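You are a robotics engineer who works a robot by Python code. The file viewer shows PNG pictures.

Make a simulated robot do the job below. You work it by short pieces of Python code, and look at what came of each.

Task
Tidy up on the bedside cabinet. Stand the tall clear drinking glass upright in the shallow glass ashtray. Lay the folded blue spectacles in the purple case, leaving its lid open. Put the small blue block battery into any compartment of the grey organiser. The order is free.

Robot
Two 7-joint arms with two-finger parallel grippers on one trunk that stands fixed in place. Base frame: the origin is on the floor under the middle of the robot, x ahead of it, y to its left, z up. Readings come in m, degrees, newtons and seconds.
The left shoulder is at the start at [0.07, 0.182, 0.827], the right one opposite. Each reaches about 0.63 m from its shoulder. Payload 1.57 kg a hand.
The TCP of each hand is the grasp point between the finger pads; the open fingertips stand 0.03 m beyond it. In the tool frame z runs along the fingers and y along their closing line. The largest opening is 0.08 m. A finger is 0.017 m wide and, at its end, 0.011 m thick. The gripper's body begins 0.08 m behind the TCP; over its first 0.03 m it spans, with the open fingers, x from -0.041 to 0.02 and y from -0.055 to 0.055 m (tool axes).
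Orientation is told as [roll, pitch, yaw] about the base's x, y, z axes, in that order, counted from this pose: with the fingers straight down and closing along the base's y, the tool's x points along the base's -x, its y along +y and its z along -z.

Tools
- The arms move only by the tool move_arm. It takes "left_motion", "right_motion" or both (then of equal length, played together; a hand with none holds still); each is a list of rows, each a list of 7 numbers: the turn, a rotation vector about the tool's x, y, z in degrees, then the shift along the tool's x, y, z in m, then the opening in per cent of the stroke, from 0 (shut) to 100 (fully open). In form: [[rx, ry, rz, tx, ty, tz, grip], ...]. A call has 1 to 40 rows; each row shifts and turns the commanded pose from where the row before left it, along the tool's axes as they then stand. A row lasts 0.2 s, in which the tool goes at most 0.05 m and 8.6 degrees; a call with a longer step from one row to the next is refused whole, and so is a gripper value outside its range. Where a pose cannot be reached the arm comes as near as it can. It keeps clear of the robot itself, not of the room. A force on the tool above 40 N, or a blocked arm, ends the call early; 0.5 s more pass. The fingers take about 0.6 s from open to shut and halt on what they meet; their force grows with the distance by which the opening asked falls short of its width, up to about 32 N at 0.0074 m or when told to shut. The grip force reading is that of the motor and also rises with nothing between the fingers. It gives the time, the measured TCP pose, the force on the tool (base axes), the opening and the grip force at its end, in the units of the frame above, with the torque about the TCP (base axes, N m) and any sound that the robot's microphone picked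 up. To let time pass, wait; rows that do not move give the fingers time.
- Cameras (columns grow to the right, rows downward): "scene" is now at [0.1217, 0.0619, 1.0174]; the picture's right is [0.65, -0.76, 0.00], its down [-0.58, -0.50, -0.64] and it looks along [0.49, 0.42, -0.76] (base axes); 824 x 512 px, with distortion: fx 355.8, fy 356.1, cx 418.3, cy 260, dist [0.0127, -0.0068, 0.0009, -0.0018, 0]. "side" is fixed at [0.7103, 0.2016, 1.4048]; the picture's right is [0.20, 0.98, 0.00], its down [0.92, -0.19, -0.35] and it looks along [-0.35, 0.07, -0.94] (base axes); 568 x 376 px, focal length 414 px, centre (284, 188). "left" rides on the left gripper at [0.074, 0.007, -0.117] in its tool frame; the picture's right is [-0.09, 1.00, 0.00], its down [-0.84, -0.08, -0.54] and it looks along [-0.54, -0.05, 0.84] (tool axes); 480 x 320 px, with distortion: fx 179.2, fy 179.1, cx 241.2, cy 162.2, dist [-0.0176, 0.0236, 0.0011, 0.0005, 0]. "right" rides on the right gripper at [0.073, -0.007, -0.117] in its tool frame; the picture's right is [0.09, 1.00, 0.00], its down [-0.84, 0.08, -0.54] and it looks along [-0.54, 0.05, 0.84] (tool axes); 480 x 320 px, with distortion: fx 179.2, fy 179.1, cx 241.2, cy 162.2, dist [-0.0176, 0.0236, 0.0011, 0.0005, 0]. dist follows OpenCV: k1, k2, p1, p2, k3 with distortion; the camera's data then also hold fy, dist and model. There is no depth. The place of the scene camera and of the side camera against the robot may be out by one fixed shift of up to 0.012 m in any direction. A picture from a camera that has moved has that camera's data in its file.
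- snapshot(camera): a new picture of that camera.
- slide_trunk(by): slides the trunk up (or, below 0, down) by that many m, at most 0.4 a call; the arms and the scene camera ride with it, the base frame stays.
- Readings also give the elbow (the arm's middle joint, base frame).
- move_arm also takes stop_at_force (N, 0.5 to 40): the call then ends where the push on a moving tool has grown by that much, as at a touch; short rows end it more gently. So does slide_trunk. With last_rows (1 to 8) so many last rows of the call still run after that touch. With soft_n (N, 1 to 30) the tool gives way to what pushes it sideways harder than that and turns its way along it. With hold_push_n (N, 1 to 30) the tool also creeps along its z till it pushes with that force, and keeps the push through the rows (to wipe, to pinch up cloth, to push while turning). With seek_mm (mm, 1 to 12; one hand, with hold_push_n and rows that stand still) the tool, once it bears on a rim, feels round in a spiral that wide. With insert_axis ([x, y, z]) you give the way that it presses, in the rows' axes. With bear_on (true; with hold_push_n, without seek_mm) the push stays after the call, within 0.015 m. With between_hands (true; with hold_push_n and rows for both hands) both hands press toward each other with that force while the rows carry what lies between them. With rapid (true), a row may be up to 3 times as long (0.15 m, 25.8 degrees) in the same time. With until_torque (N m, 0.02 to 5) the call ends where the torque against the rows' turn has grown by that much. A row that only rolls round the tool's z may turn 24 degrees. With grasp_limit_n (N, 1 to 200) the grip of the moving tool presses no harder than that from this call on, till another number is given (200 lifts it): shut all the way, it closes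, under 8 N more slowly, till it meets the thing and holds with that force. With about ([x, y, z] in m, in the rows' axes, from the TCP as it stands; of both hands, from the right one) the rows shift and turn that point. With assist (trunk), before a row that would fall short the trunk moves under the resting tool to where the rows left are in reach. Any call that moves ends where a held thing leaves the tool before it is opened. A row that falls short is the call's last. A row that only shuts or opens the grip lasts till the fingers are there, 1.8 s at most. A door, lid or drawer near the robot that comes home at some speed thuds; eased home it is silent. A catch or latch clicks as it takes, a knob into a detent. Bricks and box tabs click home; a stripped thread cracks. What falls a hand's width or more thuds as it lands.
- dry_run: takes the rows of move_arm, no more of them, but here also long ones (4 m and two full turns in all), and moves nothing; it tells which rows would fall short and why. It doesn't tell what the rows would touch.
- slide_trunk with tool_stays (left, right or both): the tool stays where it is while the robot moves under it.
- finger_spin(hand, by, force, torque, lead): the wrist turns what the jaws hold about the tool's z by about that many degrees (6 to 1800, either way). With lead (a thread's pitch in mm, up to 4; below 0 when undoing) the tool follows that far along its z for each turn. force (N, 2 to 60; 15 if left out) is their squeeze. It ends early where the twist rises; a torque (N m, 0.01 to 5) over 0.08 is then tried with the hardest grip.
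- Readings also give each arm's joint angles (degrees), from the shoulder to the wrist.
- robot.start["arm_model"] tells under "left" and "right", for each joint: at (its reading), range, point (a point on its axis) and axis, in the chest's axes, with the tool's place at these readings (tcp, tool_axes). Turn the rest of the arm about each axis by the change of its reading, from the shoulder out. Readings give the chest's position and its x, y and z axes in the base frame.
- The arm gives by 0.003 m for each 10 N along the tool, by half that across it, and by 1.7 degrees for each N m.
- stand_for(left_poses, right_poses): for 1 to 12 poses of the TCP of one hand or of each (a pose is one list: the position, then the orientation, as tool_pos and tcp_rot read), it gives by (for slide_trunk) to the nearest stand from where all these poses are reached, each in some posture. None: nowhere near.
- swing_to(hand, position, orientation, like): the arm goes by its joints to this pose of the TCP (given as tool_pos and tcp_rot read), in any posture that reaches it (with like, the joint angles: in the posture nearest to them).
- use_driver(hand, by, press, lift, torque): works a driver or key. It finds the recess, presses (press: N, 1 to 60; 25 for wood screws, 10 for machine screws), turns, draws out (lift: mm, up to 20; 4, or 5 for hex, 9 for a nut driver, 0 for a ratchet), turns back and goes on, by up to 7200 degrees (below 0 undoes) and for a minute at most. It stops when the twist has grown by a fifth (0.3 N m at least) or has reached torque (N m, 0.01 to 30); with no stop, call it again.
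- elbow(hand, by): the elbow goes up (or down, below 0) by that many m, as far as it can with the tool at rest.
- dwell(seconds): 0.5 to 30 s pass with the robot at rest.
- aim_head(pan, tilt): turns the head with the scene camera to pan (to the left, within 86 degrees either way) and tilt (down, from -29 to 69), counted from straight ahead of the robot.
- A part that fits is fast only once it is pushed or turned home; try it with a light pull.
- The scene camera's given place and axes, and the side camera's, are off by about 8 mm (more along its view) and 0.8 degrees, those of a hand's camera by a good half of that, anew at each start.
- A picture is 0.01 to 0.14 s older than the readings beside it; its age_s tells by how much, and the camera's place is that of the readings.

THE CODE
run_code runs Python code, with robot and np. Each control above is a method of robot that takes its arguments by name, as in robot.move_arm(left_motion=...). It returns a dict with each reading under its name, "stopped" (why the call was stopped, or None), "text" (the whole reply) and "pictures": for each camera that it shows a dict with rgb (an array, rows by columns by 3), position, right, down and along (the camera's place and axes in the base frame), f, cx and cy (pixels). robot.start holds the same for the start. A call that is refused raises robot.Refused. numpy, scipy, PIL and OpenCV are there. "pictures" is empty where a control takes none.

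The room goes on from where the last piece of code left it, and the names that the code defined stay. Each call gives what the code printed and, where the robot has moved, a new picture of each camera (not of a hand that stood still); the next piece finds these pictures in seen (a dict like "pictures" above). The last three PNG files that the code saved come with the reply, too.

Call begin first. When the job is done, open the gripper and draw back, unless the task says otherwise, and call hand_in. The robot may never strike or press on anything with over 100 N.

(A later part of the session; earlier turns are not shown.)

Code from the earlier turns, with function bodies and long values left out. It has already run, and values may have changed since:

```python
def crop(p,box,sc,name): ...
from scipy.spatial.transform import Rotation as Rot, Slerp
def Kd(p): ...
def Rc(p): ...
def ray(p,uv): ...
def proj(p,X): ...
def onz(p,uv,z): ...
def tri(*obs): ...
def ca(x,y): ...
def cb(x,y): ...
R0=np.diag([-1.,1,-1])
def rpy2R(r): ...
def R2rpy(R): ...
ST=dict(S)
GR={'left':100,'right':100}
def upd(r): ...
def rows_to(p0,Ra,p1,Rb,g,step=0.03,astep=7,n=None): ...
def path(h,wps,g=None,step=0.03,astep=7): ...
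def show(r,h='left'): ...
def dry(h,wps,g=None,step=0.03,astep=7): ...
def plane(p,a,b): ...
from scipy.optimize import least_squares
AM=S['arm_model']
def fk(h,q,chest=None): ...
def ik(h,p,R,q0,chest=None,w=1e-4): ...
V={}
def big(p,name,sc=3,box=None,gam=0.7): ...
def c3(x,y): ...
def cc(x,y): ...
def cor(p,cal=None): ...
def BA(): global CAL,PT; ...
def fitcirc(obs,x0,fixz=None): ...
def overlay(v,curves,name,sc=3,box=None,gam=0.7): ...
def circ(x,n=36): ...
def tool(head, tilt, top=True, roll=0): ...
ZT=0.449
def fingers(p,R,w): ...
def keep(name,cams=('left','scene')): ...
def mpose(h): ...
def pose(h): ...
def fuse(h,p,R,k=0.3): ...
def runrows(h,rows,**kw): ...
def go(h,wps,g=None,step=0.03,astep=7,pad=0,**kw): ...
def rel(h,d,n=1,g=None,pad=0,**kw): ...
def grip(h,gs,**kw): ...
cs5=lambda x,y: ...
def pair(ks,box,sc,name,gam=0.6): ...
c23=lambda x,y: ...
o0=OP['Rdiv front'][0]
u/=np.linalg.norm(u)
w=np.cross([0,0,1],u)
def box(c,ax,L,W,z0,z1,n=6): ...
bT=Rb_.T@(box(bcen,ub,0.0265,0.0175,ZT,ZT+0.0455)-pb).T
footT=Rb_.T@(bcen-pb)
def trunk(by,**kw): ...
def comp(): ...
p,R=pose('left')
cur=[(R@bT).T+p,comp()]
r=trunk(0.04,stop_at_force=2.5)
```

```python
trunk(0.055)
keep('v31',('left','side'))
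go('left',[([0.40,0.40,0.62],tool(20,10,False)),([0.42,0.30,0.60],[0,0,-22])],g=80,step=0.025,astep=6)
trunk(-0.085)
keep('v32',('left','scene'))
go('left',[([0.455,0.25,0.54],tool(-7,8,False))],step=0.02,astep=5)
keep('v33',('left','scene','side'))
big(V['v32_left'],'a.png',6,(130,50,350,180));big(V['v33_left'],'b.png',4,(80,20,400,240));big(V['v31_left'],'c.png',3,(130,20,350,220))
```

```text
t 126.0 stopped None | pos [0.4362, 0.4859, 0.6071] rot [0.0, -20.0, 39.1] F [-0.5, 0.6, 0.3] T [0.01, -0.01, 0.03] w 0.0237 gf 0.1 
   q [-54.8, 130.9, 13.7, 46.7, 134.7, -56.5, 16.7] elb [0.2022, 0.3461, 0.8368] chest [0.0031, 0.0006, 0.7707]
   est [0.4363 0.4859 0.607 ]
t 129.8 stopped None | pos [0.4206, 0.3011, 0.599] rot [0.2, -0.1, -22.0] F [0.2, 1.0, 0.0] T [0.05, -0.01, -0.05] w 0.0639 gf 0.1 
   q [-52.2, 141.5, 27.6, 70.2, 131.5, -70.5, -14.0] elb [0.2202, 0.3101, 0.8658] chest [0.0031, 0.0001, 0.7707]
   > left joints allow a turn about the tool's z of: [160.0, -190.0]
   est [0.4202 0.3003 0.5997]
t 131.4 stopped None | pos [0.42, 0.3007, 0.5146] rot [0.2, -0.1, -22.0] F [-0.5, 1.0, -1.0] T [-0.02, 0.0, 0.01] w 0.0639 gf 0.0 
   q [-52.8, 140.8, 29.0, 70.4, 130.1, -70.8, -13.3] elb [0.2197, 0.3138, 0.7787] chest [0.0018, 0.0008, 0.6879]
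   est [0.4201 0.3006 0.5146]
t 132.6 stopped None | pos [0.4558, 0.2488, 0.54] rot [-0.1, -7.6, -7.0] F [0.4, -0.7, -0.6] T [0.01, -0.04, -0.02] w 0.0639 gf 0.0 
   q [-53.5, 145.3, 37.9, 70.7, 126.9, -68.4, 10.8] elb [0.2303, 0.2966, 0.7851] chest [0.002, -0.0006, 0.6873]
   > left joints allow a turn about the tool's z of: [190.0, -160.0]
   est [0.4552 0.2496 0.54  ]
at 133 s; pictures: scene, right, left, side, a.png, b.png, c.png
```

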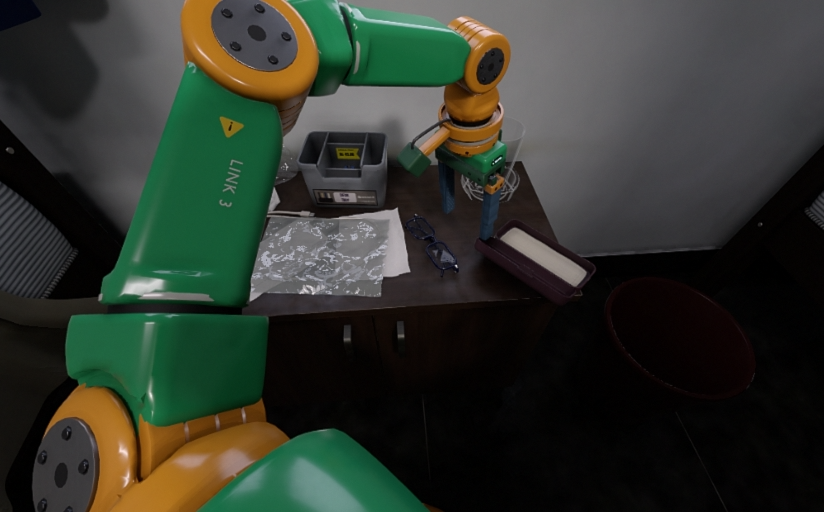

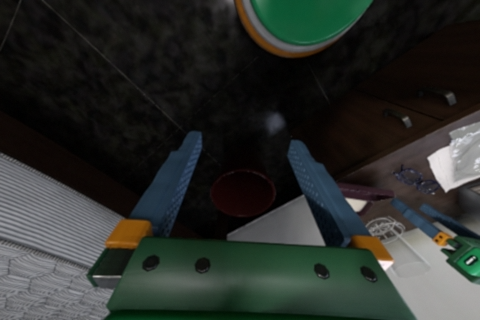

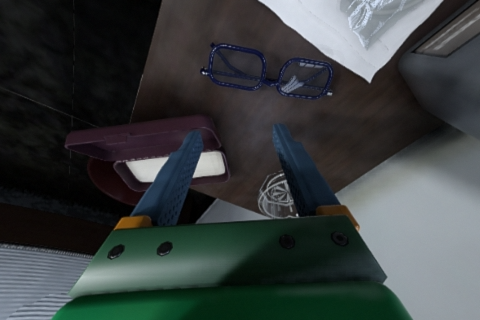

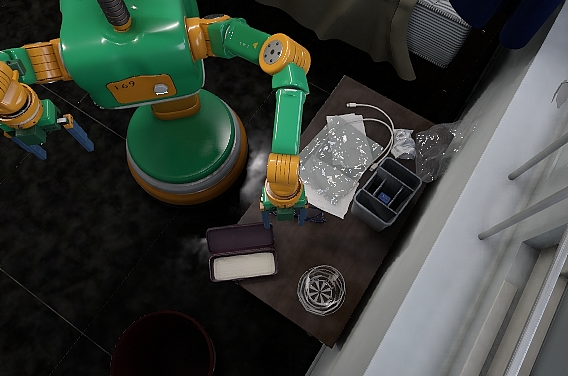

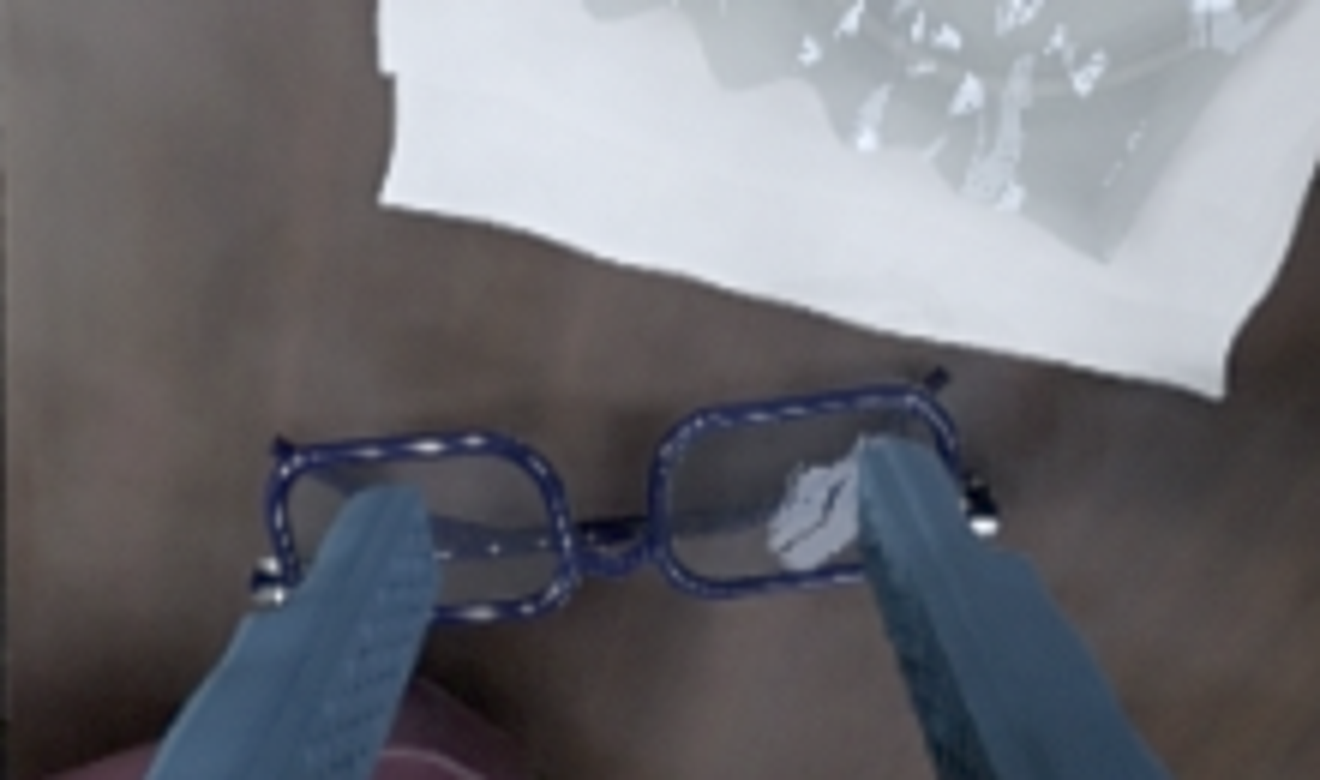

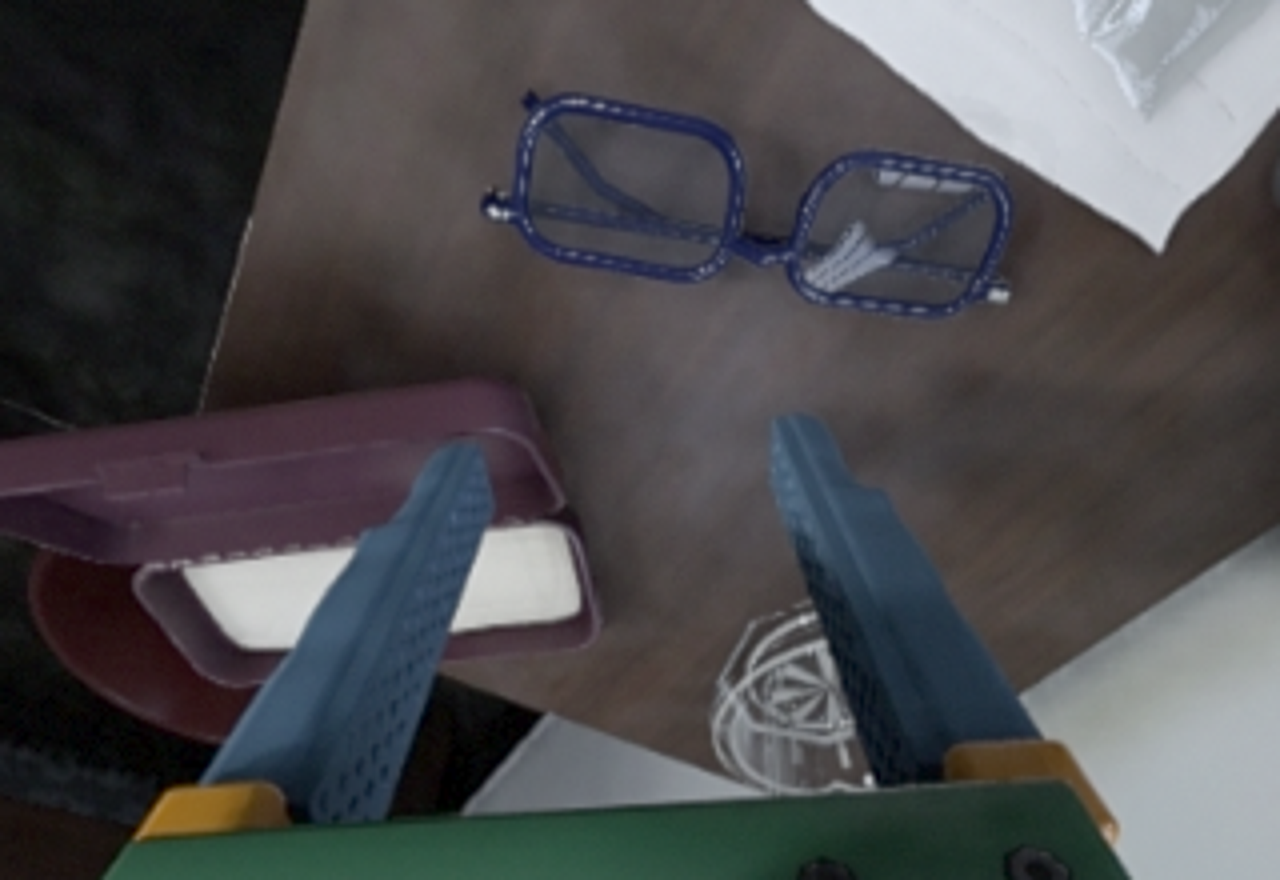

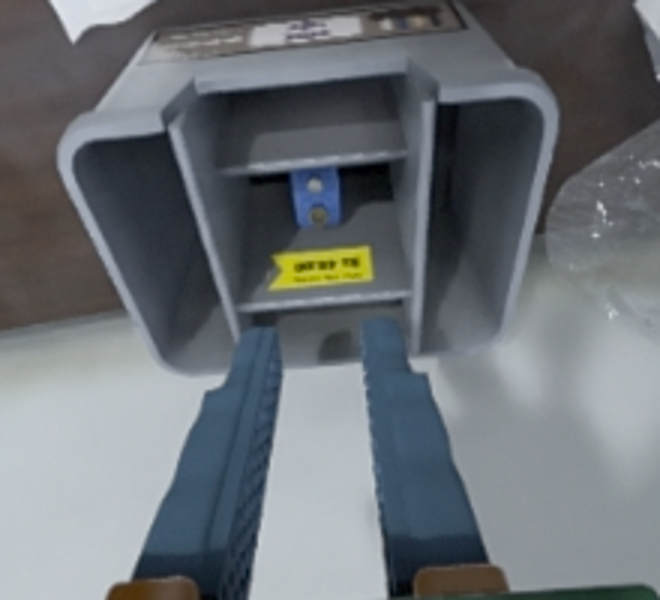

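```python
rel('left',[0,0,0.03],n=3)
go('left',[([0.42,0.30,0.59],tool(-7,8,False))],step=0.02)
keep('v34',('left','scene','side'))
pair(['s0_side','v34_side'],(195,195,345,295),6,'a.png')
pair(['v1_scene','v34_scene'],(430,200,630,315),5,'b.png')
pair(['v32_left','v33_left'],(40,60,300,220),3,'c.png')
```

```text
t 133.7 stopped None | pos [0.4571, 0.2492, 0.5694] rot [-0.1, -7.6, -7.0] F [-0.3, -0.3, -0.3] T [0.03, 0.0, -0.02] w 0.0639 gf 0.0 
   q [-50.7, 146.4, 39.4, 66.8, 128.6, -74.3, 8.7] elb [0.2284, 0.2902, 0.7913] chest [0.002, -0.0005, 0.6873]
   > left joints allow a turn about the tool's z of: [180.0, -160.0]
   est [0.4558 0.2495 0.5698]
t 134.9 stopped None | pos [0.4194, 0.3002, 0.5902] rot [0.1, -8.2, -7.1] F [-0.1, 0.2, -0.9] T [-0.02, 0.02, -0.03] w 0.0639 gf 0.0 
   q [-39.3, 134.2, 35.1, 76.6, 123.9, -77.8, 6.0] elb [0.1838, 0.3305, 0.7968] chest [0.0019, -0.0003, 0.6873]
   > left joints allow a turn about the tool's z of: [180.0, -170.0]
   est [0.4198 0.3001 0.5901]
at 135 s; pictures: scene, left, side, a.png, b.png, c.png
```

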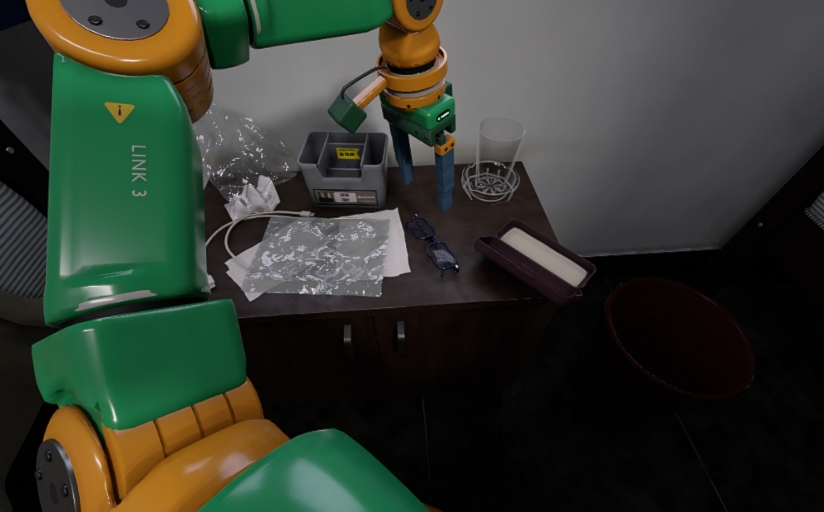

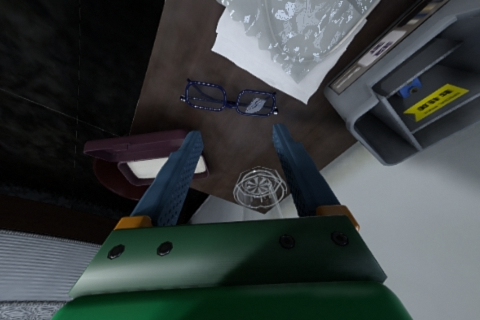

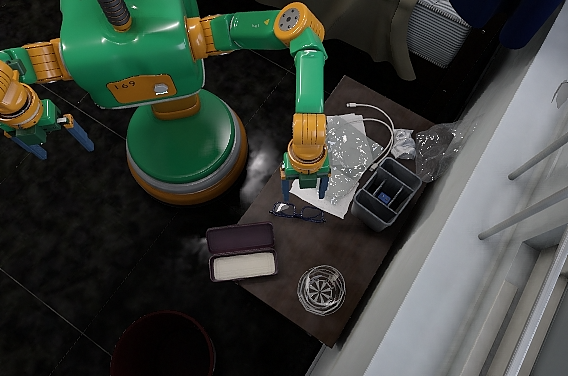

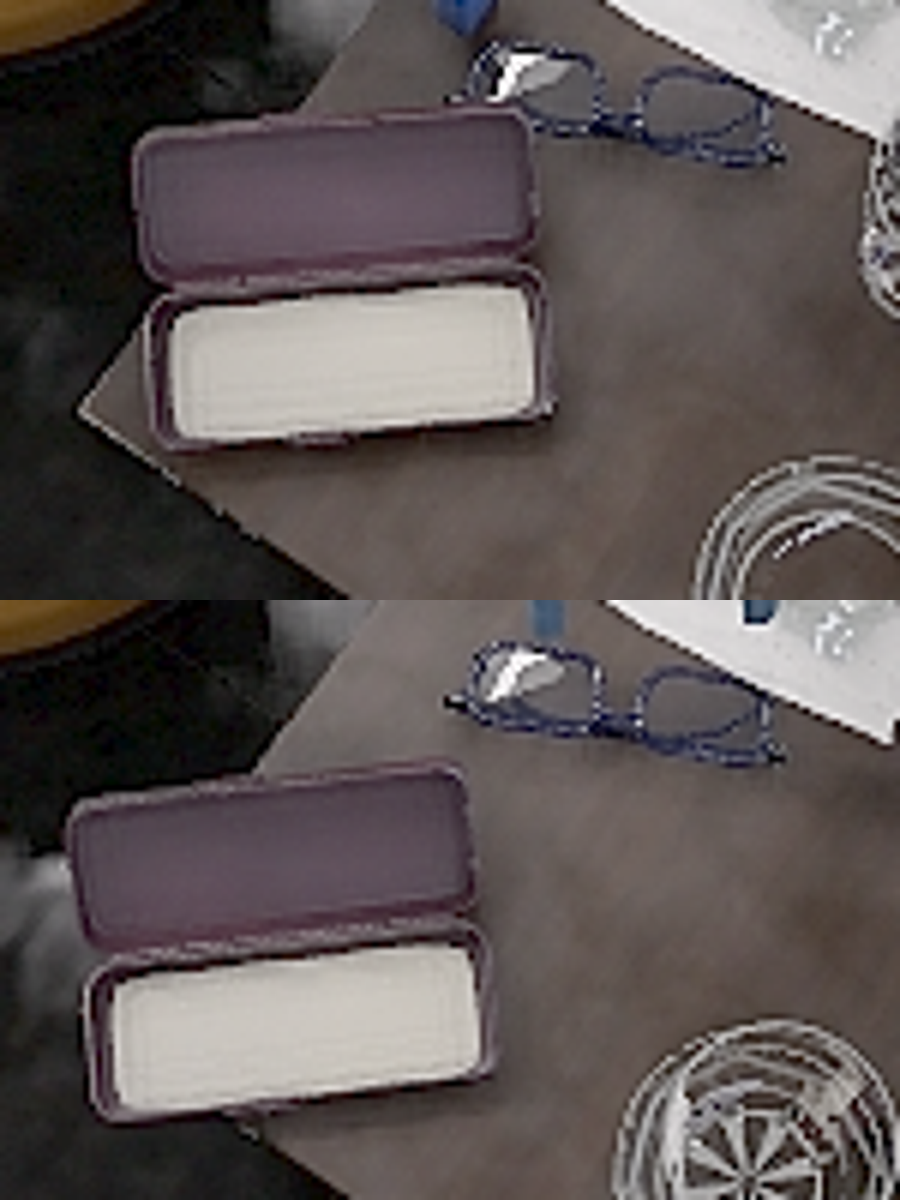

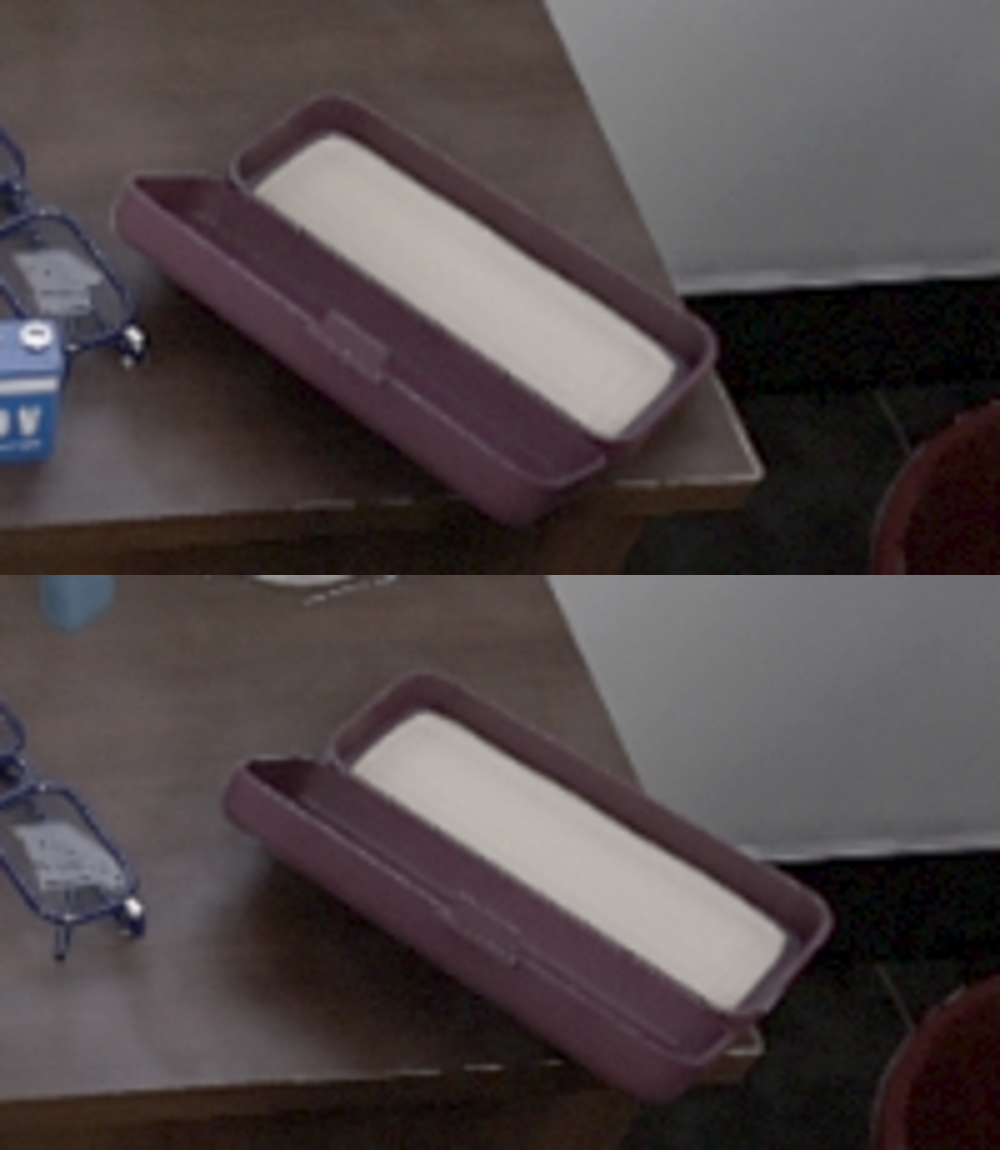

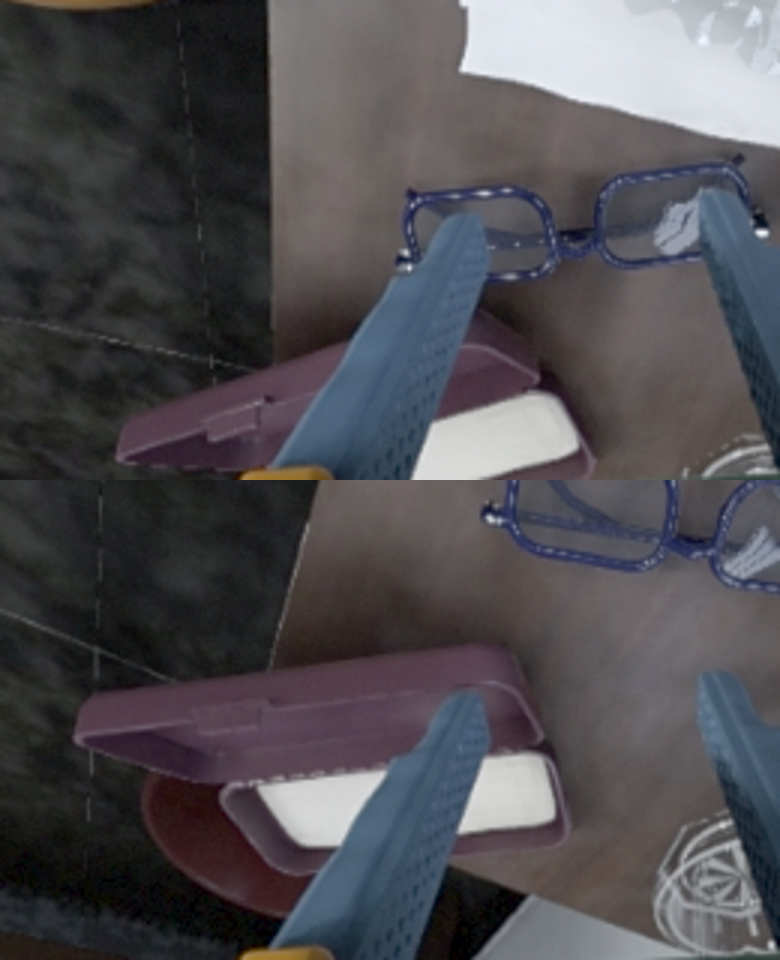

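```python
def rrect(cx,cy,th,z,L,W,r,n=60):
    pts=[]
    for k,(sx,sy) in enumerate([(1,1),(-1,1),(-1,-1),(1,-1)]):
        for a in np.linspace(0,np.pi/2,8)+k*np.pi/2: pts.append([sx*(L/2-r)+r*np.cos(a),sy*(W/2-r)+r*np.sin(a)])
    pts=np.array(pts+[pts[0]]);s=np.r_[0,np.cumsum(np.linalg.norm(np.diff(pts,axis=0),axis=1))];t=np.linspace(0,s[-1],n,endpoint=False)
    x,y=np.interp(t,s,pts[:,0]),np.interp(t,s,pts[:,1]);c,s_=np.cos(th),np.sin(th)
    return np.c_[cx+c*x-s_*y,cy+s_*x+c*y,np.full(n,z)]
def cres(C,obs):
    r=[]
    for v,(g,pts) in obs.items():
        c=proj(cor(V[v]),C);t=np.roll(c,-1,0)-np.roll(c,1,0);t/=np.linalg.norm(t,axis=1)[:,None]
        for q in pts:
            d=np.array(g(*q))-c;i=np.argmin((d**2).sum(1));r.append(d[i,0]*t[i,1]-d[i,1]*t[i,0])
    return np.array(r)
s6=lambda x,y:(195+x/6-.5,195+y/6-.5);s5=lambda x,y:(430+x/5-.5,200+y/5-.5)
oldO={'s0_side':(s6,[(145,320),(152,430),(545,285),(553,400),(180,293),(510,262),(190,450),(520,420)]),
'v1_scene':(s5,[(230,165),(275,125),(330,95),(450,155),(600,250),(700,315),(716,350),(680,395),(620,440),(450,330),(300,225)]),
'v5_left':(c3,[(548,40),(580,120),(612,175),(645,204),(750,150),(900,55)]),'v4_left':(c3,[(250,205),(350,320),(410,383),(470,362),(510,325)])}
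newO={'v34_side':(s6,[(83,395),(90,495),(488,345),(496,460),(120,357),(450,320),(130,520),(470,480)]),
'v34_scene':(s5,[(328,180),(370,135),(420,97),(550,160),(700,245),(815,320),(833,350),(795,400),(740,445),(560,333),(400,232)]),
'v33_left':(lambda x,y:(80+x/4-.5,20+y/4-.5),[(133,585),(175,645),(235,686),(500,660),(580,648),(602,620),(590,560)])}
s=least_squares(lambda x:np.r_[cres(rrect(*x[:3],*x[6:],n=600),oldO),cres(rrect(*x[3:6],*x[6:],n=600),newO)],[0.5,0.17,1.42,0.525,0.14,1.45,0.468,0.16,0.06,0.01],x_scale=0.01,diff_step=1e-3)
CS=s.x;print(CS,np.degrees(CS[[2,5]]),np.sqrt(np.mean(s.fun**2)))
print('shift',CS[3:5]-CS[:2],np.linalg.norm(CS[3:5]-CS[:2]))
for k,(a,b) in {'lidL':((455,163),(248,185)),'lidR':((80,205),(680,488)),'tab':((210,180),(490,355))}.items():
    print(k,*tri((cor(V['v34_side']),s6(*a)),(cor(V['v34_scene']),s5(*b))))
for k,(a,b) in {'clothFL':((478,465),(425,135)),'clothFR':((125,505),(788,372))}.items():
    print(k,*tri((cor(V['v34_side']),s6(*a)),(cor(V['v34_scene']),s5(*b))))
# spectacles
c33=lambda x,y:(80+x/4-.5,20+y/4-.5);c32=lambda x,y:(130+x/6-.5,50+y/6-.5)
SP={}
for k,o in {'tipR':[('v33_left',c33(530,100)),('v32_left',c32(283,447)),('v4_left',c3(706,187)),('v34_scene',s5(60,382))],
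 'tipL':[('v32_left',c32(937,378)),('v3_left',c3(907,272))],
 'bridge':[('v33_left',c33(765,260)),('v32_left',c32(610,567)),('v4_left',c3(678,358)),('v3_left',c3(766,358))],
 'hingeR':[('v33_left',c33(495,210)),('v32_left',c32(268,588)),('v4_left',c3(642,178))],
 'hingeL':[('v33_left',c33(1000,293)),('v32_left',c32(983,520)),('v4_left',c3(704,487))]}.items():
    SP[k],e=tri(*[(cor(V[v]),q) for v,q in o]);print(k,SP[k],e)
```

```text
[0.5036 0.1671 1.4672 0.5246 0.1418 1.4844 0.4672 0.1543 0.0614 0.0137] [84.0669 85.0521] 0.7422081923470677
shift [ 0.021  -0.0253] 0.03290632162762529
lidL [0.4499 0.2194 0.5043] [0.0012 0.0012]
lidR [0.4364 0.0773 0.5003] [0.0024 0.0024]
tab [0.4381 0.1309 0.5072] [0.0014 0.0014]
clothFL [0.5536 0.2076 0.454 ] [0.0001 0.0001]
clothFR [0.5409 0.0724 0.4497] [0.0012 0.0012]
tipR [0.3929 0.2398 0.4475] [0.001  0.0016 0.0005 0.0005]
tipL [0.4377 0.3518 0.4408] [0.0009 0.0009]
bridge [0.4332 0.2868 0.468 ] [0.0029 0.0016 0.0007 0.0012]
hingeR [0.4112 0.2258 0.4588] [0.0015 0.0011 0.0004]
hingeL [0.4584 0.3487 0.4612] [0.0013 0.0015 0.0003]
at 135 s; pictures: none, as the robot has not moved
```

```python
def Rz(a): return Rot.from_euler('z',a,degrees=True).as_matrix()
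def tool2(head,lean,side):
    # closing line along heading; lean: tips toward heading; side: tips toward the right of heading
    return Rz(head)@Rot.from_euler('y',-lean,degrees=True).as_matrix()@Rot.from_euler('x',-side,degrees=True).as_matrix()@Rz(90)@R0
print(tool2(0,20,10))
rg=np.array(AM['left']['range'])
def best(p,R,ch,q0):
    def f(q):
        a,B,_=fk('left',q,ch);m=np.minimum(q-rg[:,0],rg[:,1]-q)
        return np.r_[(a-p)*1000,200*Rot.from_matrix(B@R.T).as_rotvec(),0.02*np.maximum(0,15-m)]
    s=least_squares(f,q0,bounds=(rg[:,0],rg[:,1]));q=s.x
    return np.round(q),round(np.linalg.norm(s.fun[:6]),1),round(np.minimum(q-rg[:,0],rg[:,1]-q).min(),1)
tip=np.array([0.503,0.173,0.457])
for lean,side in[(12,15),(12,25),(15,20),(20,0),(20,15),(25,10)]:
    R=tool2(-6,lean,side);print(lean,side,[(zc,)+best(tip-R[:,2]*0.03,R,[0.002,0,zc],[-55,140,40,70,120,-70,100])[1:] for zc in(0.58,0.61,0.64)])
ca_=np.array([np.cos(CS[5]),np.sin(CS[5]),0])
tipc=np.r_[CS[3:5],0.46]+ca_*0.0755;print(tipc)
for lean in(25,30,35):
    R=tool(-5,lean,False);print(lean,[(zc,)+best(tipc-R[:,2]*0.03,R,[0.002,0,zc],[-55,140,40,70,120,-70,10])[1:] for zc in(0.58,0.61,0.64)])
```

```text
[[-0.0594 -0.9397  0.3368]
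 [-0.9848  0.     -0.1736]
 [ 0.1632 -0.342  -0.9254]]
12 15 [(0.58, np.float64(9.7), np.float64(0.0)), (0.61, np.float64(8.0), np.float64(0.0)), (0.64, np.float64(9.0), np.float64(0.0))]
12 25 [(0.58, np.float64(10.4), np.float64(0.0)), (0.61, np.float64(9.7), np.float64(0.0)), (0.64, np.float64(11.8), np.float64(0.0))]
15 20 [(0.58, np.float64(1.2), np.float64(0.0)), (0.61, np.float64(0.1), np.float64(0.0)), (0.64, np.float64(1.7), np.float64(0.0))]
20 0 [(0.58, np.float64(0.0), np.float64(0.0)), (0.61, np.float64(0.0), np.float64(0.0)), (0.64, np.float64(0.0), np.float64(0.0))]
20 15 [(0.58, np.float64(0.0), np.float64(3.4)), (0.61, np.float64(0.0), np.float64(3.7)), (0.64, np.float64(0.0), np.float64(3.2))]
25 10 [(0.58, np.float64(0.0), np.float64(7.5)), (0.61, np.float64(0.0), np.float64(7.3)), (0.64, np.float64(0.0), np.float64(6.4))]
[0.5311 0.217  0.46  ]
25 [(0.58, np.float64(0.0), np.float64(1.9)), (0.61, np.float64(0.0), np.float64(2.3)), (0.64, np.float64(0.0), np.float64(1.9))]
30 [(0.58, np.float64(0.0), np.float64(7.0)), (0.61, np.float64(0.0), np.float64(6.8)), (0.64, np.float64(0.0), np.float64(5.8))]
35 [(0.58, np.float64(0.0), np.float64(11.3)), (0.61, np.float64(0.0), np.float64(10.5)), (0.64, np.float64(0.0), np.float64(8.9))]
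at 135 s; pictures: none, as the robot has not moved
```

```python
def handpts(wd):
    P=[]
    for s in(-1,1):
        for z in np.linspace(-0.075,0.03,22):
            hw=0.0085 if z>0.015 else min(0.0135,0.0085+(0.015-z)*0.15);th=0.011 if z>-0.003 else 0.016
            for x in(-hw,0,hw):
                for y in(0,th):P.append([x,s*(wd/2+y),z])
    nf=len(P)
    for x in np.linspace(-0.041,0.02,5):
        for y in np.linspace(-0.06,0.06,9):
            for z in(-0.075,-0.11):P.append([x,y,z])
    for x in(0.055,0.075,0.095):
        for y in(-0.015,0.03):
            for z in(-0.105,-0.14):P.append([x,y,z])
    return np.array(P),nf
def sdbox(X,c,A,h):
    d=np.abs((X-c)@A)-h;return np.linalg.norm(np.maximum(d,0),axis=1)+np.minimum(d.max(1),0)
CASE=[CS[3],CS[4],CS[5]]
def lidbox():
    a=np.array([np.cos(CASE[2]),np.sin(CASE[2]),0]);n=np.array([a[1],-a[0],0])
    hg=np.r_[CASE[:2],0.467]-n*0.031;top=np.r_[CASE[:2],0.505]-n*0.083
    d=(top-hg)/np.linalg.norm(top-hg);m=np.cross(a,d);m*=-np.sign(m[2])
    return (hg+top)/2+m*0.008,np.c_[a,d,m],np.array([0.078,np.linalg.norm(top-hg)/2+0.003,0.009])
def clear(h,wps,g=None):
    p,R=pose(h);wd=max(GR[h],GR[h] if g is None else g)*0.0008;P,nf=handpts(max(wd,ST[h+'_grip_width']));m={}
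    for r_ in path(h,wps,g,0.004,1.5):
        p=p+R@r_[3:6];R=R@Rot.from_rotvec(np.radians(r_[:3])).as_matrix();X=P@R.T+p
        d={'lid':sdbox(X,*lidbox()),'org':sdbox(X,np.r_[(o0+0.047*u+0.035*w)[:2],0.496],np.c_[u,w,[0,0,1]],np.array([0.052,0.073,0.048])),
           'glass':np.maximum(np.linalg.norm(X[:,:2]-[0.616,0.3],axis=1)-0.054,X[:,2]-0.578),'table':X[:,2]-ZT}
        for k,v in d.items(): m[k]=min(m.get(k,9),round(float(v.min()),4))
    print('clearance',m);return m
Rc_=tool(-5,30,False)
tipc=np.r_[CS[3:5],0.4612]+ca_*0.0755+0.002*np.array([1,0,0])
tc=tipc-Rc_[:,2]*0.03
trunk(-0.06,tool_stays='left')
wp=[([0.48,0.24,0.58],Rc_),(tc+[0,0,0.035],Rc_)]
m=clear('left',wp+[(tc,Rc_)],25);dry('left',wp+[(tc,Rc_),(tc+[-0.025,0.03,0],Rc_)],25)
if min(m['lid'],m['glass'],m['org'])>0.008:
    go('left',wp,g=25,step=0.015,astep=4)
    keep('v35',('left','scene','side'))
    p,R=pose('left');cur=[rrect(*CS[3:]),fingers(p,R,0.02)]
    overlay('v35_left',cur,'a.png',5,(100,40,330,220));overlay('v35_scene',cur,'b.png',5,(450,110,650,290));overlay('v35_side',cur,'c.png',7,(195,195,325,295))
```

```text
t 136.5 stopped None | pos [0.4187, 0.2996, 0.5919] rot [0.2, -8.1, -7.1] F [-0.1, -0.5, 0.2] T [0.02, 0.0, 0.01] w 0.0639 gf 0.0 
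   q [-37.3, 139.4, 39.9, 63.3, 126.9, -90.6, 1.1] elb [0.1935, 0.3115, 0.755] chest [0.0017, -0.0001, 0.6282]
   est [0.4191 0.2998 0.5912]
clearance {'lid': 0.0143, 'org': 0.0649, 'glass': 0.0286, 'table': 0.0079}
every row is in reach
t 139.1 stopped None | pos [0.5182, 0.2179, 0.5202] rot [0.1, -29.8, -4.9] F [0.7, -0.5, -0.1] T [0.0, 0.03, 0.03] w 0.0198 gf 0.1 
   q [-50.2, 144.2, 42.6, 78.9, 112.1, -50.6, 27.0] elb [0.2238, 0.2973, 0.7321] chest [0.0024, -0.0003, 0.6264]
   > left joints allow a turn about the tool's z of: [200.0, -140.0]
   est [0.5182 0.2182 0.5216]
at 139 s; pictures: scene, right, left, side, a.png, b.png, c.png
```

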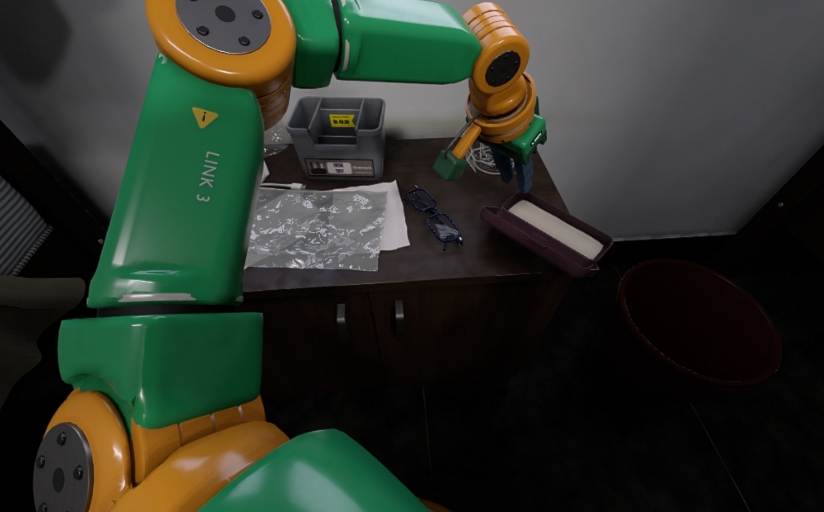

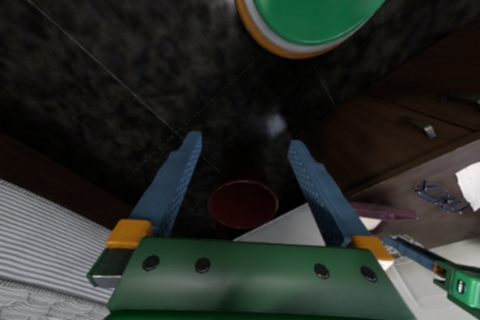

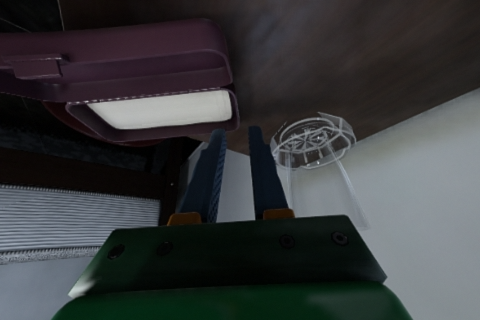

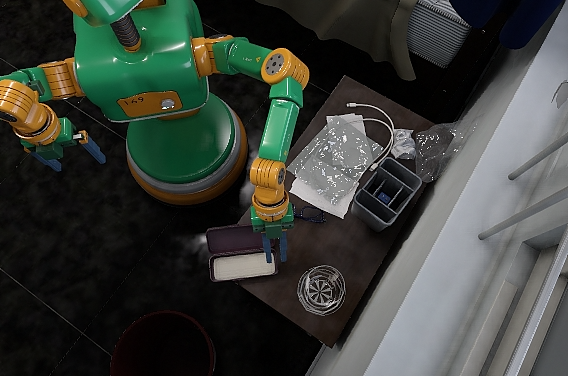

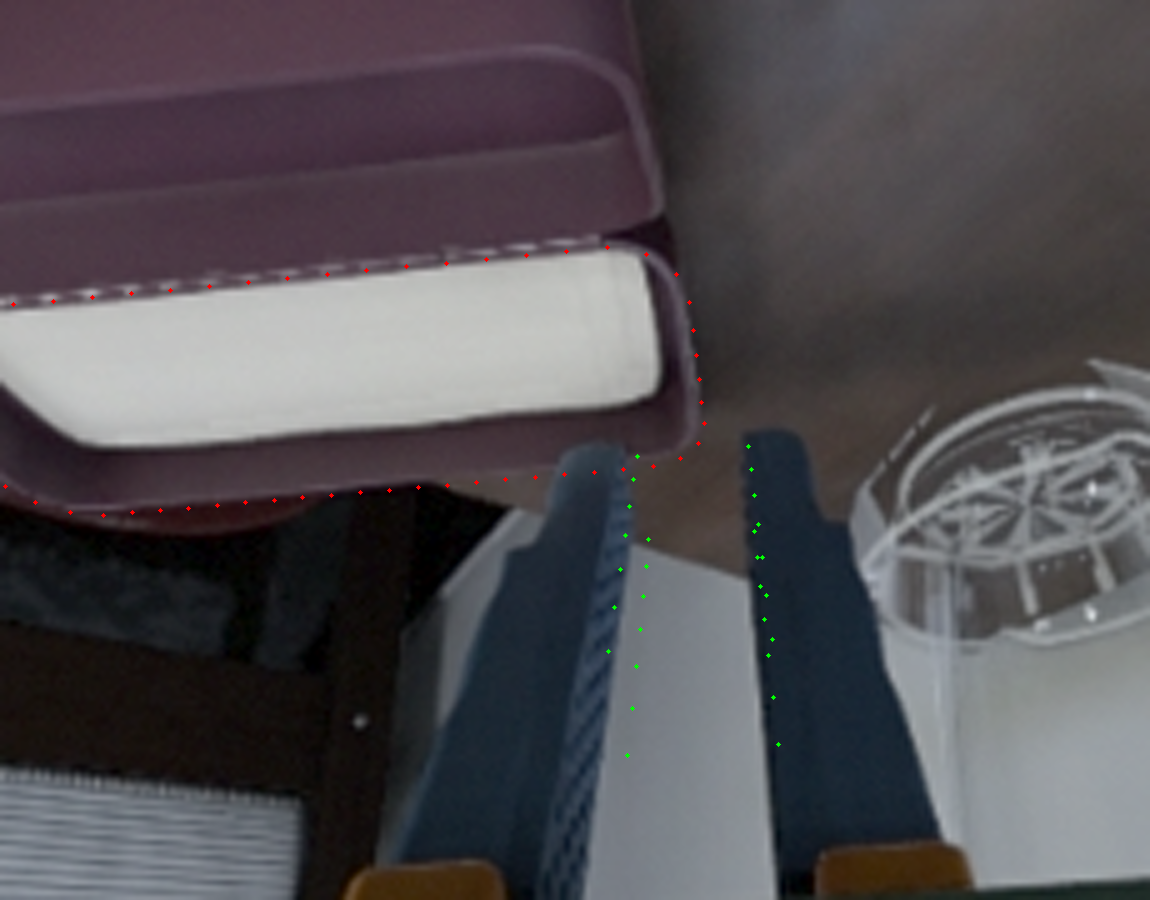

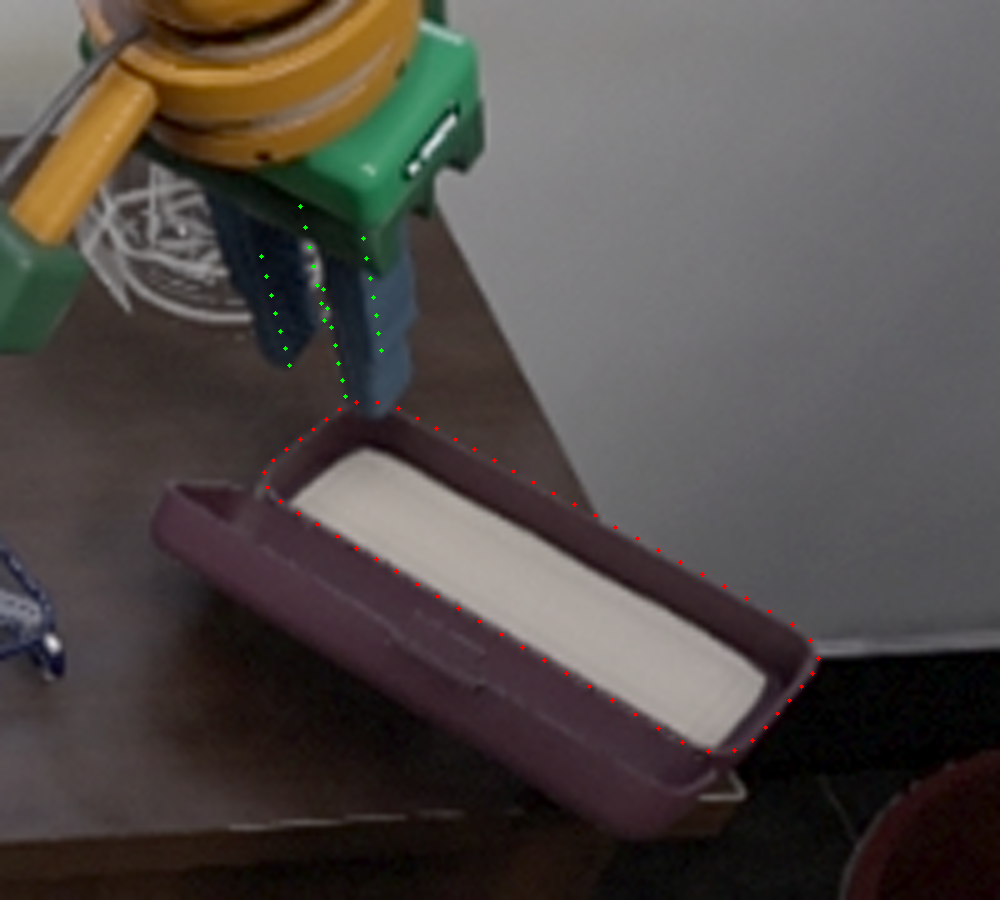

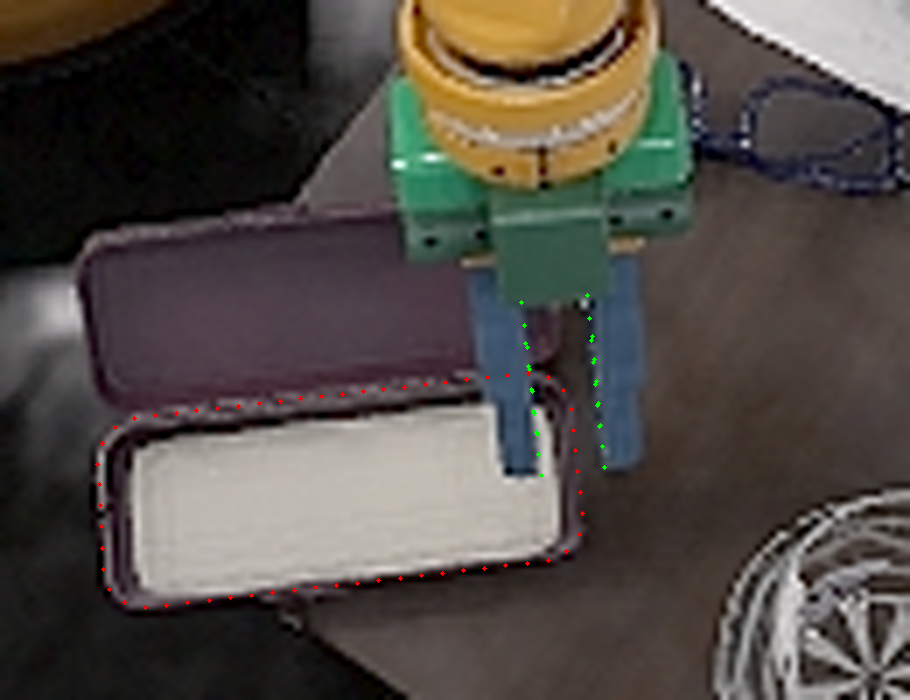

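```python
r=go('left',[(tc+[0,0,0.0005],Rc_)],step=0.005,stop_at_force=2)
if not r['stopped']:
    grip('left',[18,12,7,3,0,0],grasp_limit_n=10)
keep('v36',('left','scene','side'))
p,R=pose('left');cur=[rrect(*CS[3:])]
overlay('v36_left',cur,'a.png',5,(100,40,330,220));overlay('v36_scene',cur,'b.png',5,(450,110,650,290));overlay('v36_side',cur,'c.png',7,(195,195,325,295))
```

```text
t 140.9 stopped None | pos [0.5201, 0.2188, 0.4871] rot [0.0, -30.1, -4.9] F [1.1, 0.8, -0.3] T [-0.01, -0.02, -0.01] w 0.0198 gf 0.0 
   q [-53.8, 144.1, 40.3, 81.2, 108.5, -44.6, 30.4] elb [0.2297, 0.2994, 0.7206] chest [0.0024, -0.0002, 0.6264]
   > left joints allow a turn about the tool's z of: [200.0, -140.0]
   est [0.5187 0.2185 0.4875]
t 143.2 stopped None | pos [0.52, 0.2187, 0.4875] rot [-0.3, -30.2, -4.6] F [-0.3, -0.4, 0.2] T [0.0, 0.0, 0.02] w 0.0024 gf 10.5 
   q [-53.8, 143.8, 40.5, 81.2, 108.7, -44.5, 30.3] elb [0.2285, 0.3, 0.7214] chest [0.0024, -0.0002, 0.6263]
   > left joints allow a turn about the tool's z of: [200.0, -140.0]
   est [0.5191 0.2186 0.4875]
at 143 s; pictures: scene, left, side, a.png, b.png, c.png
```

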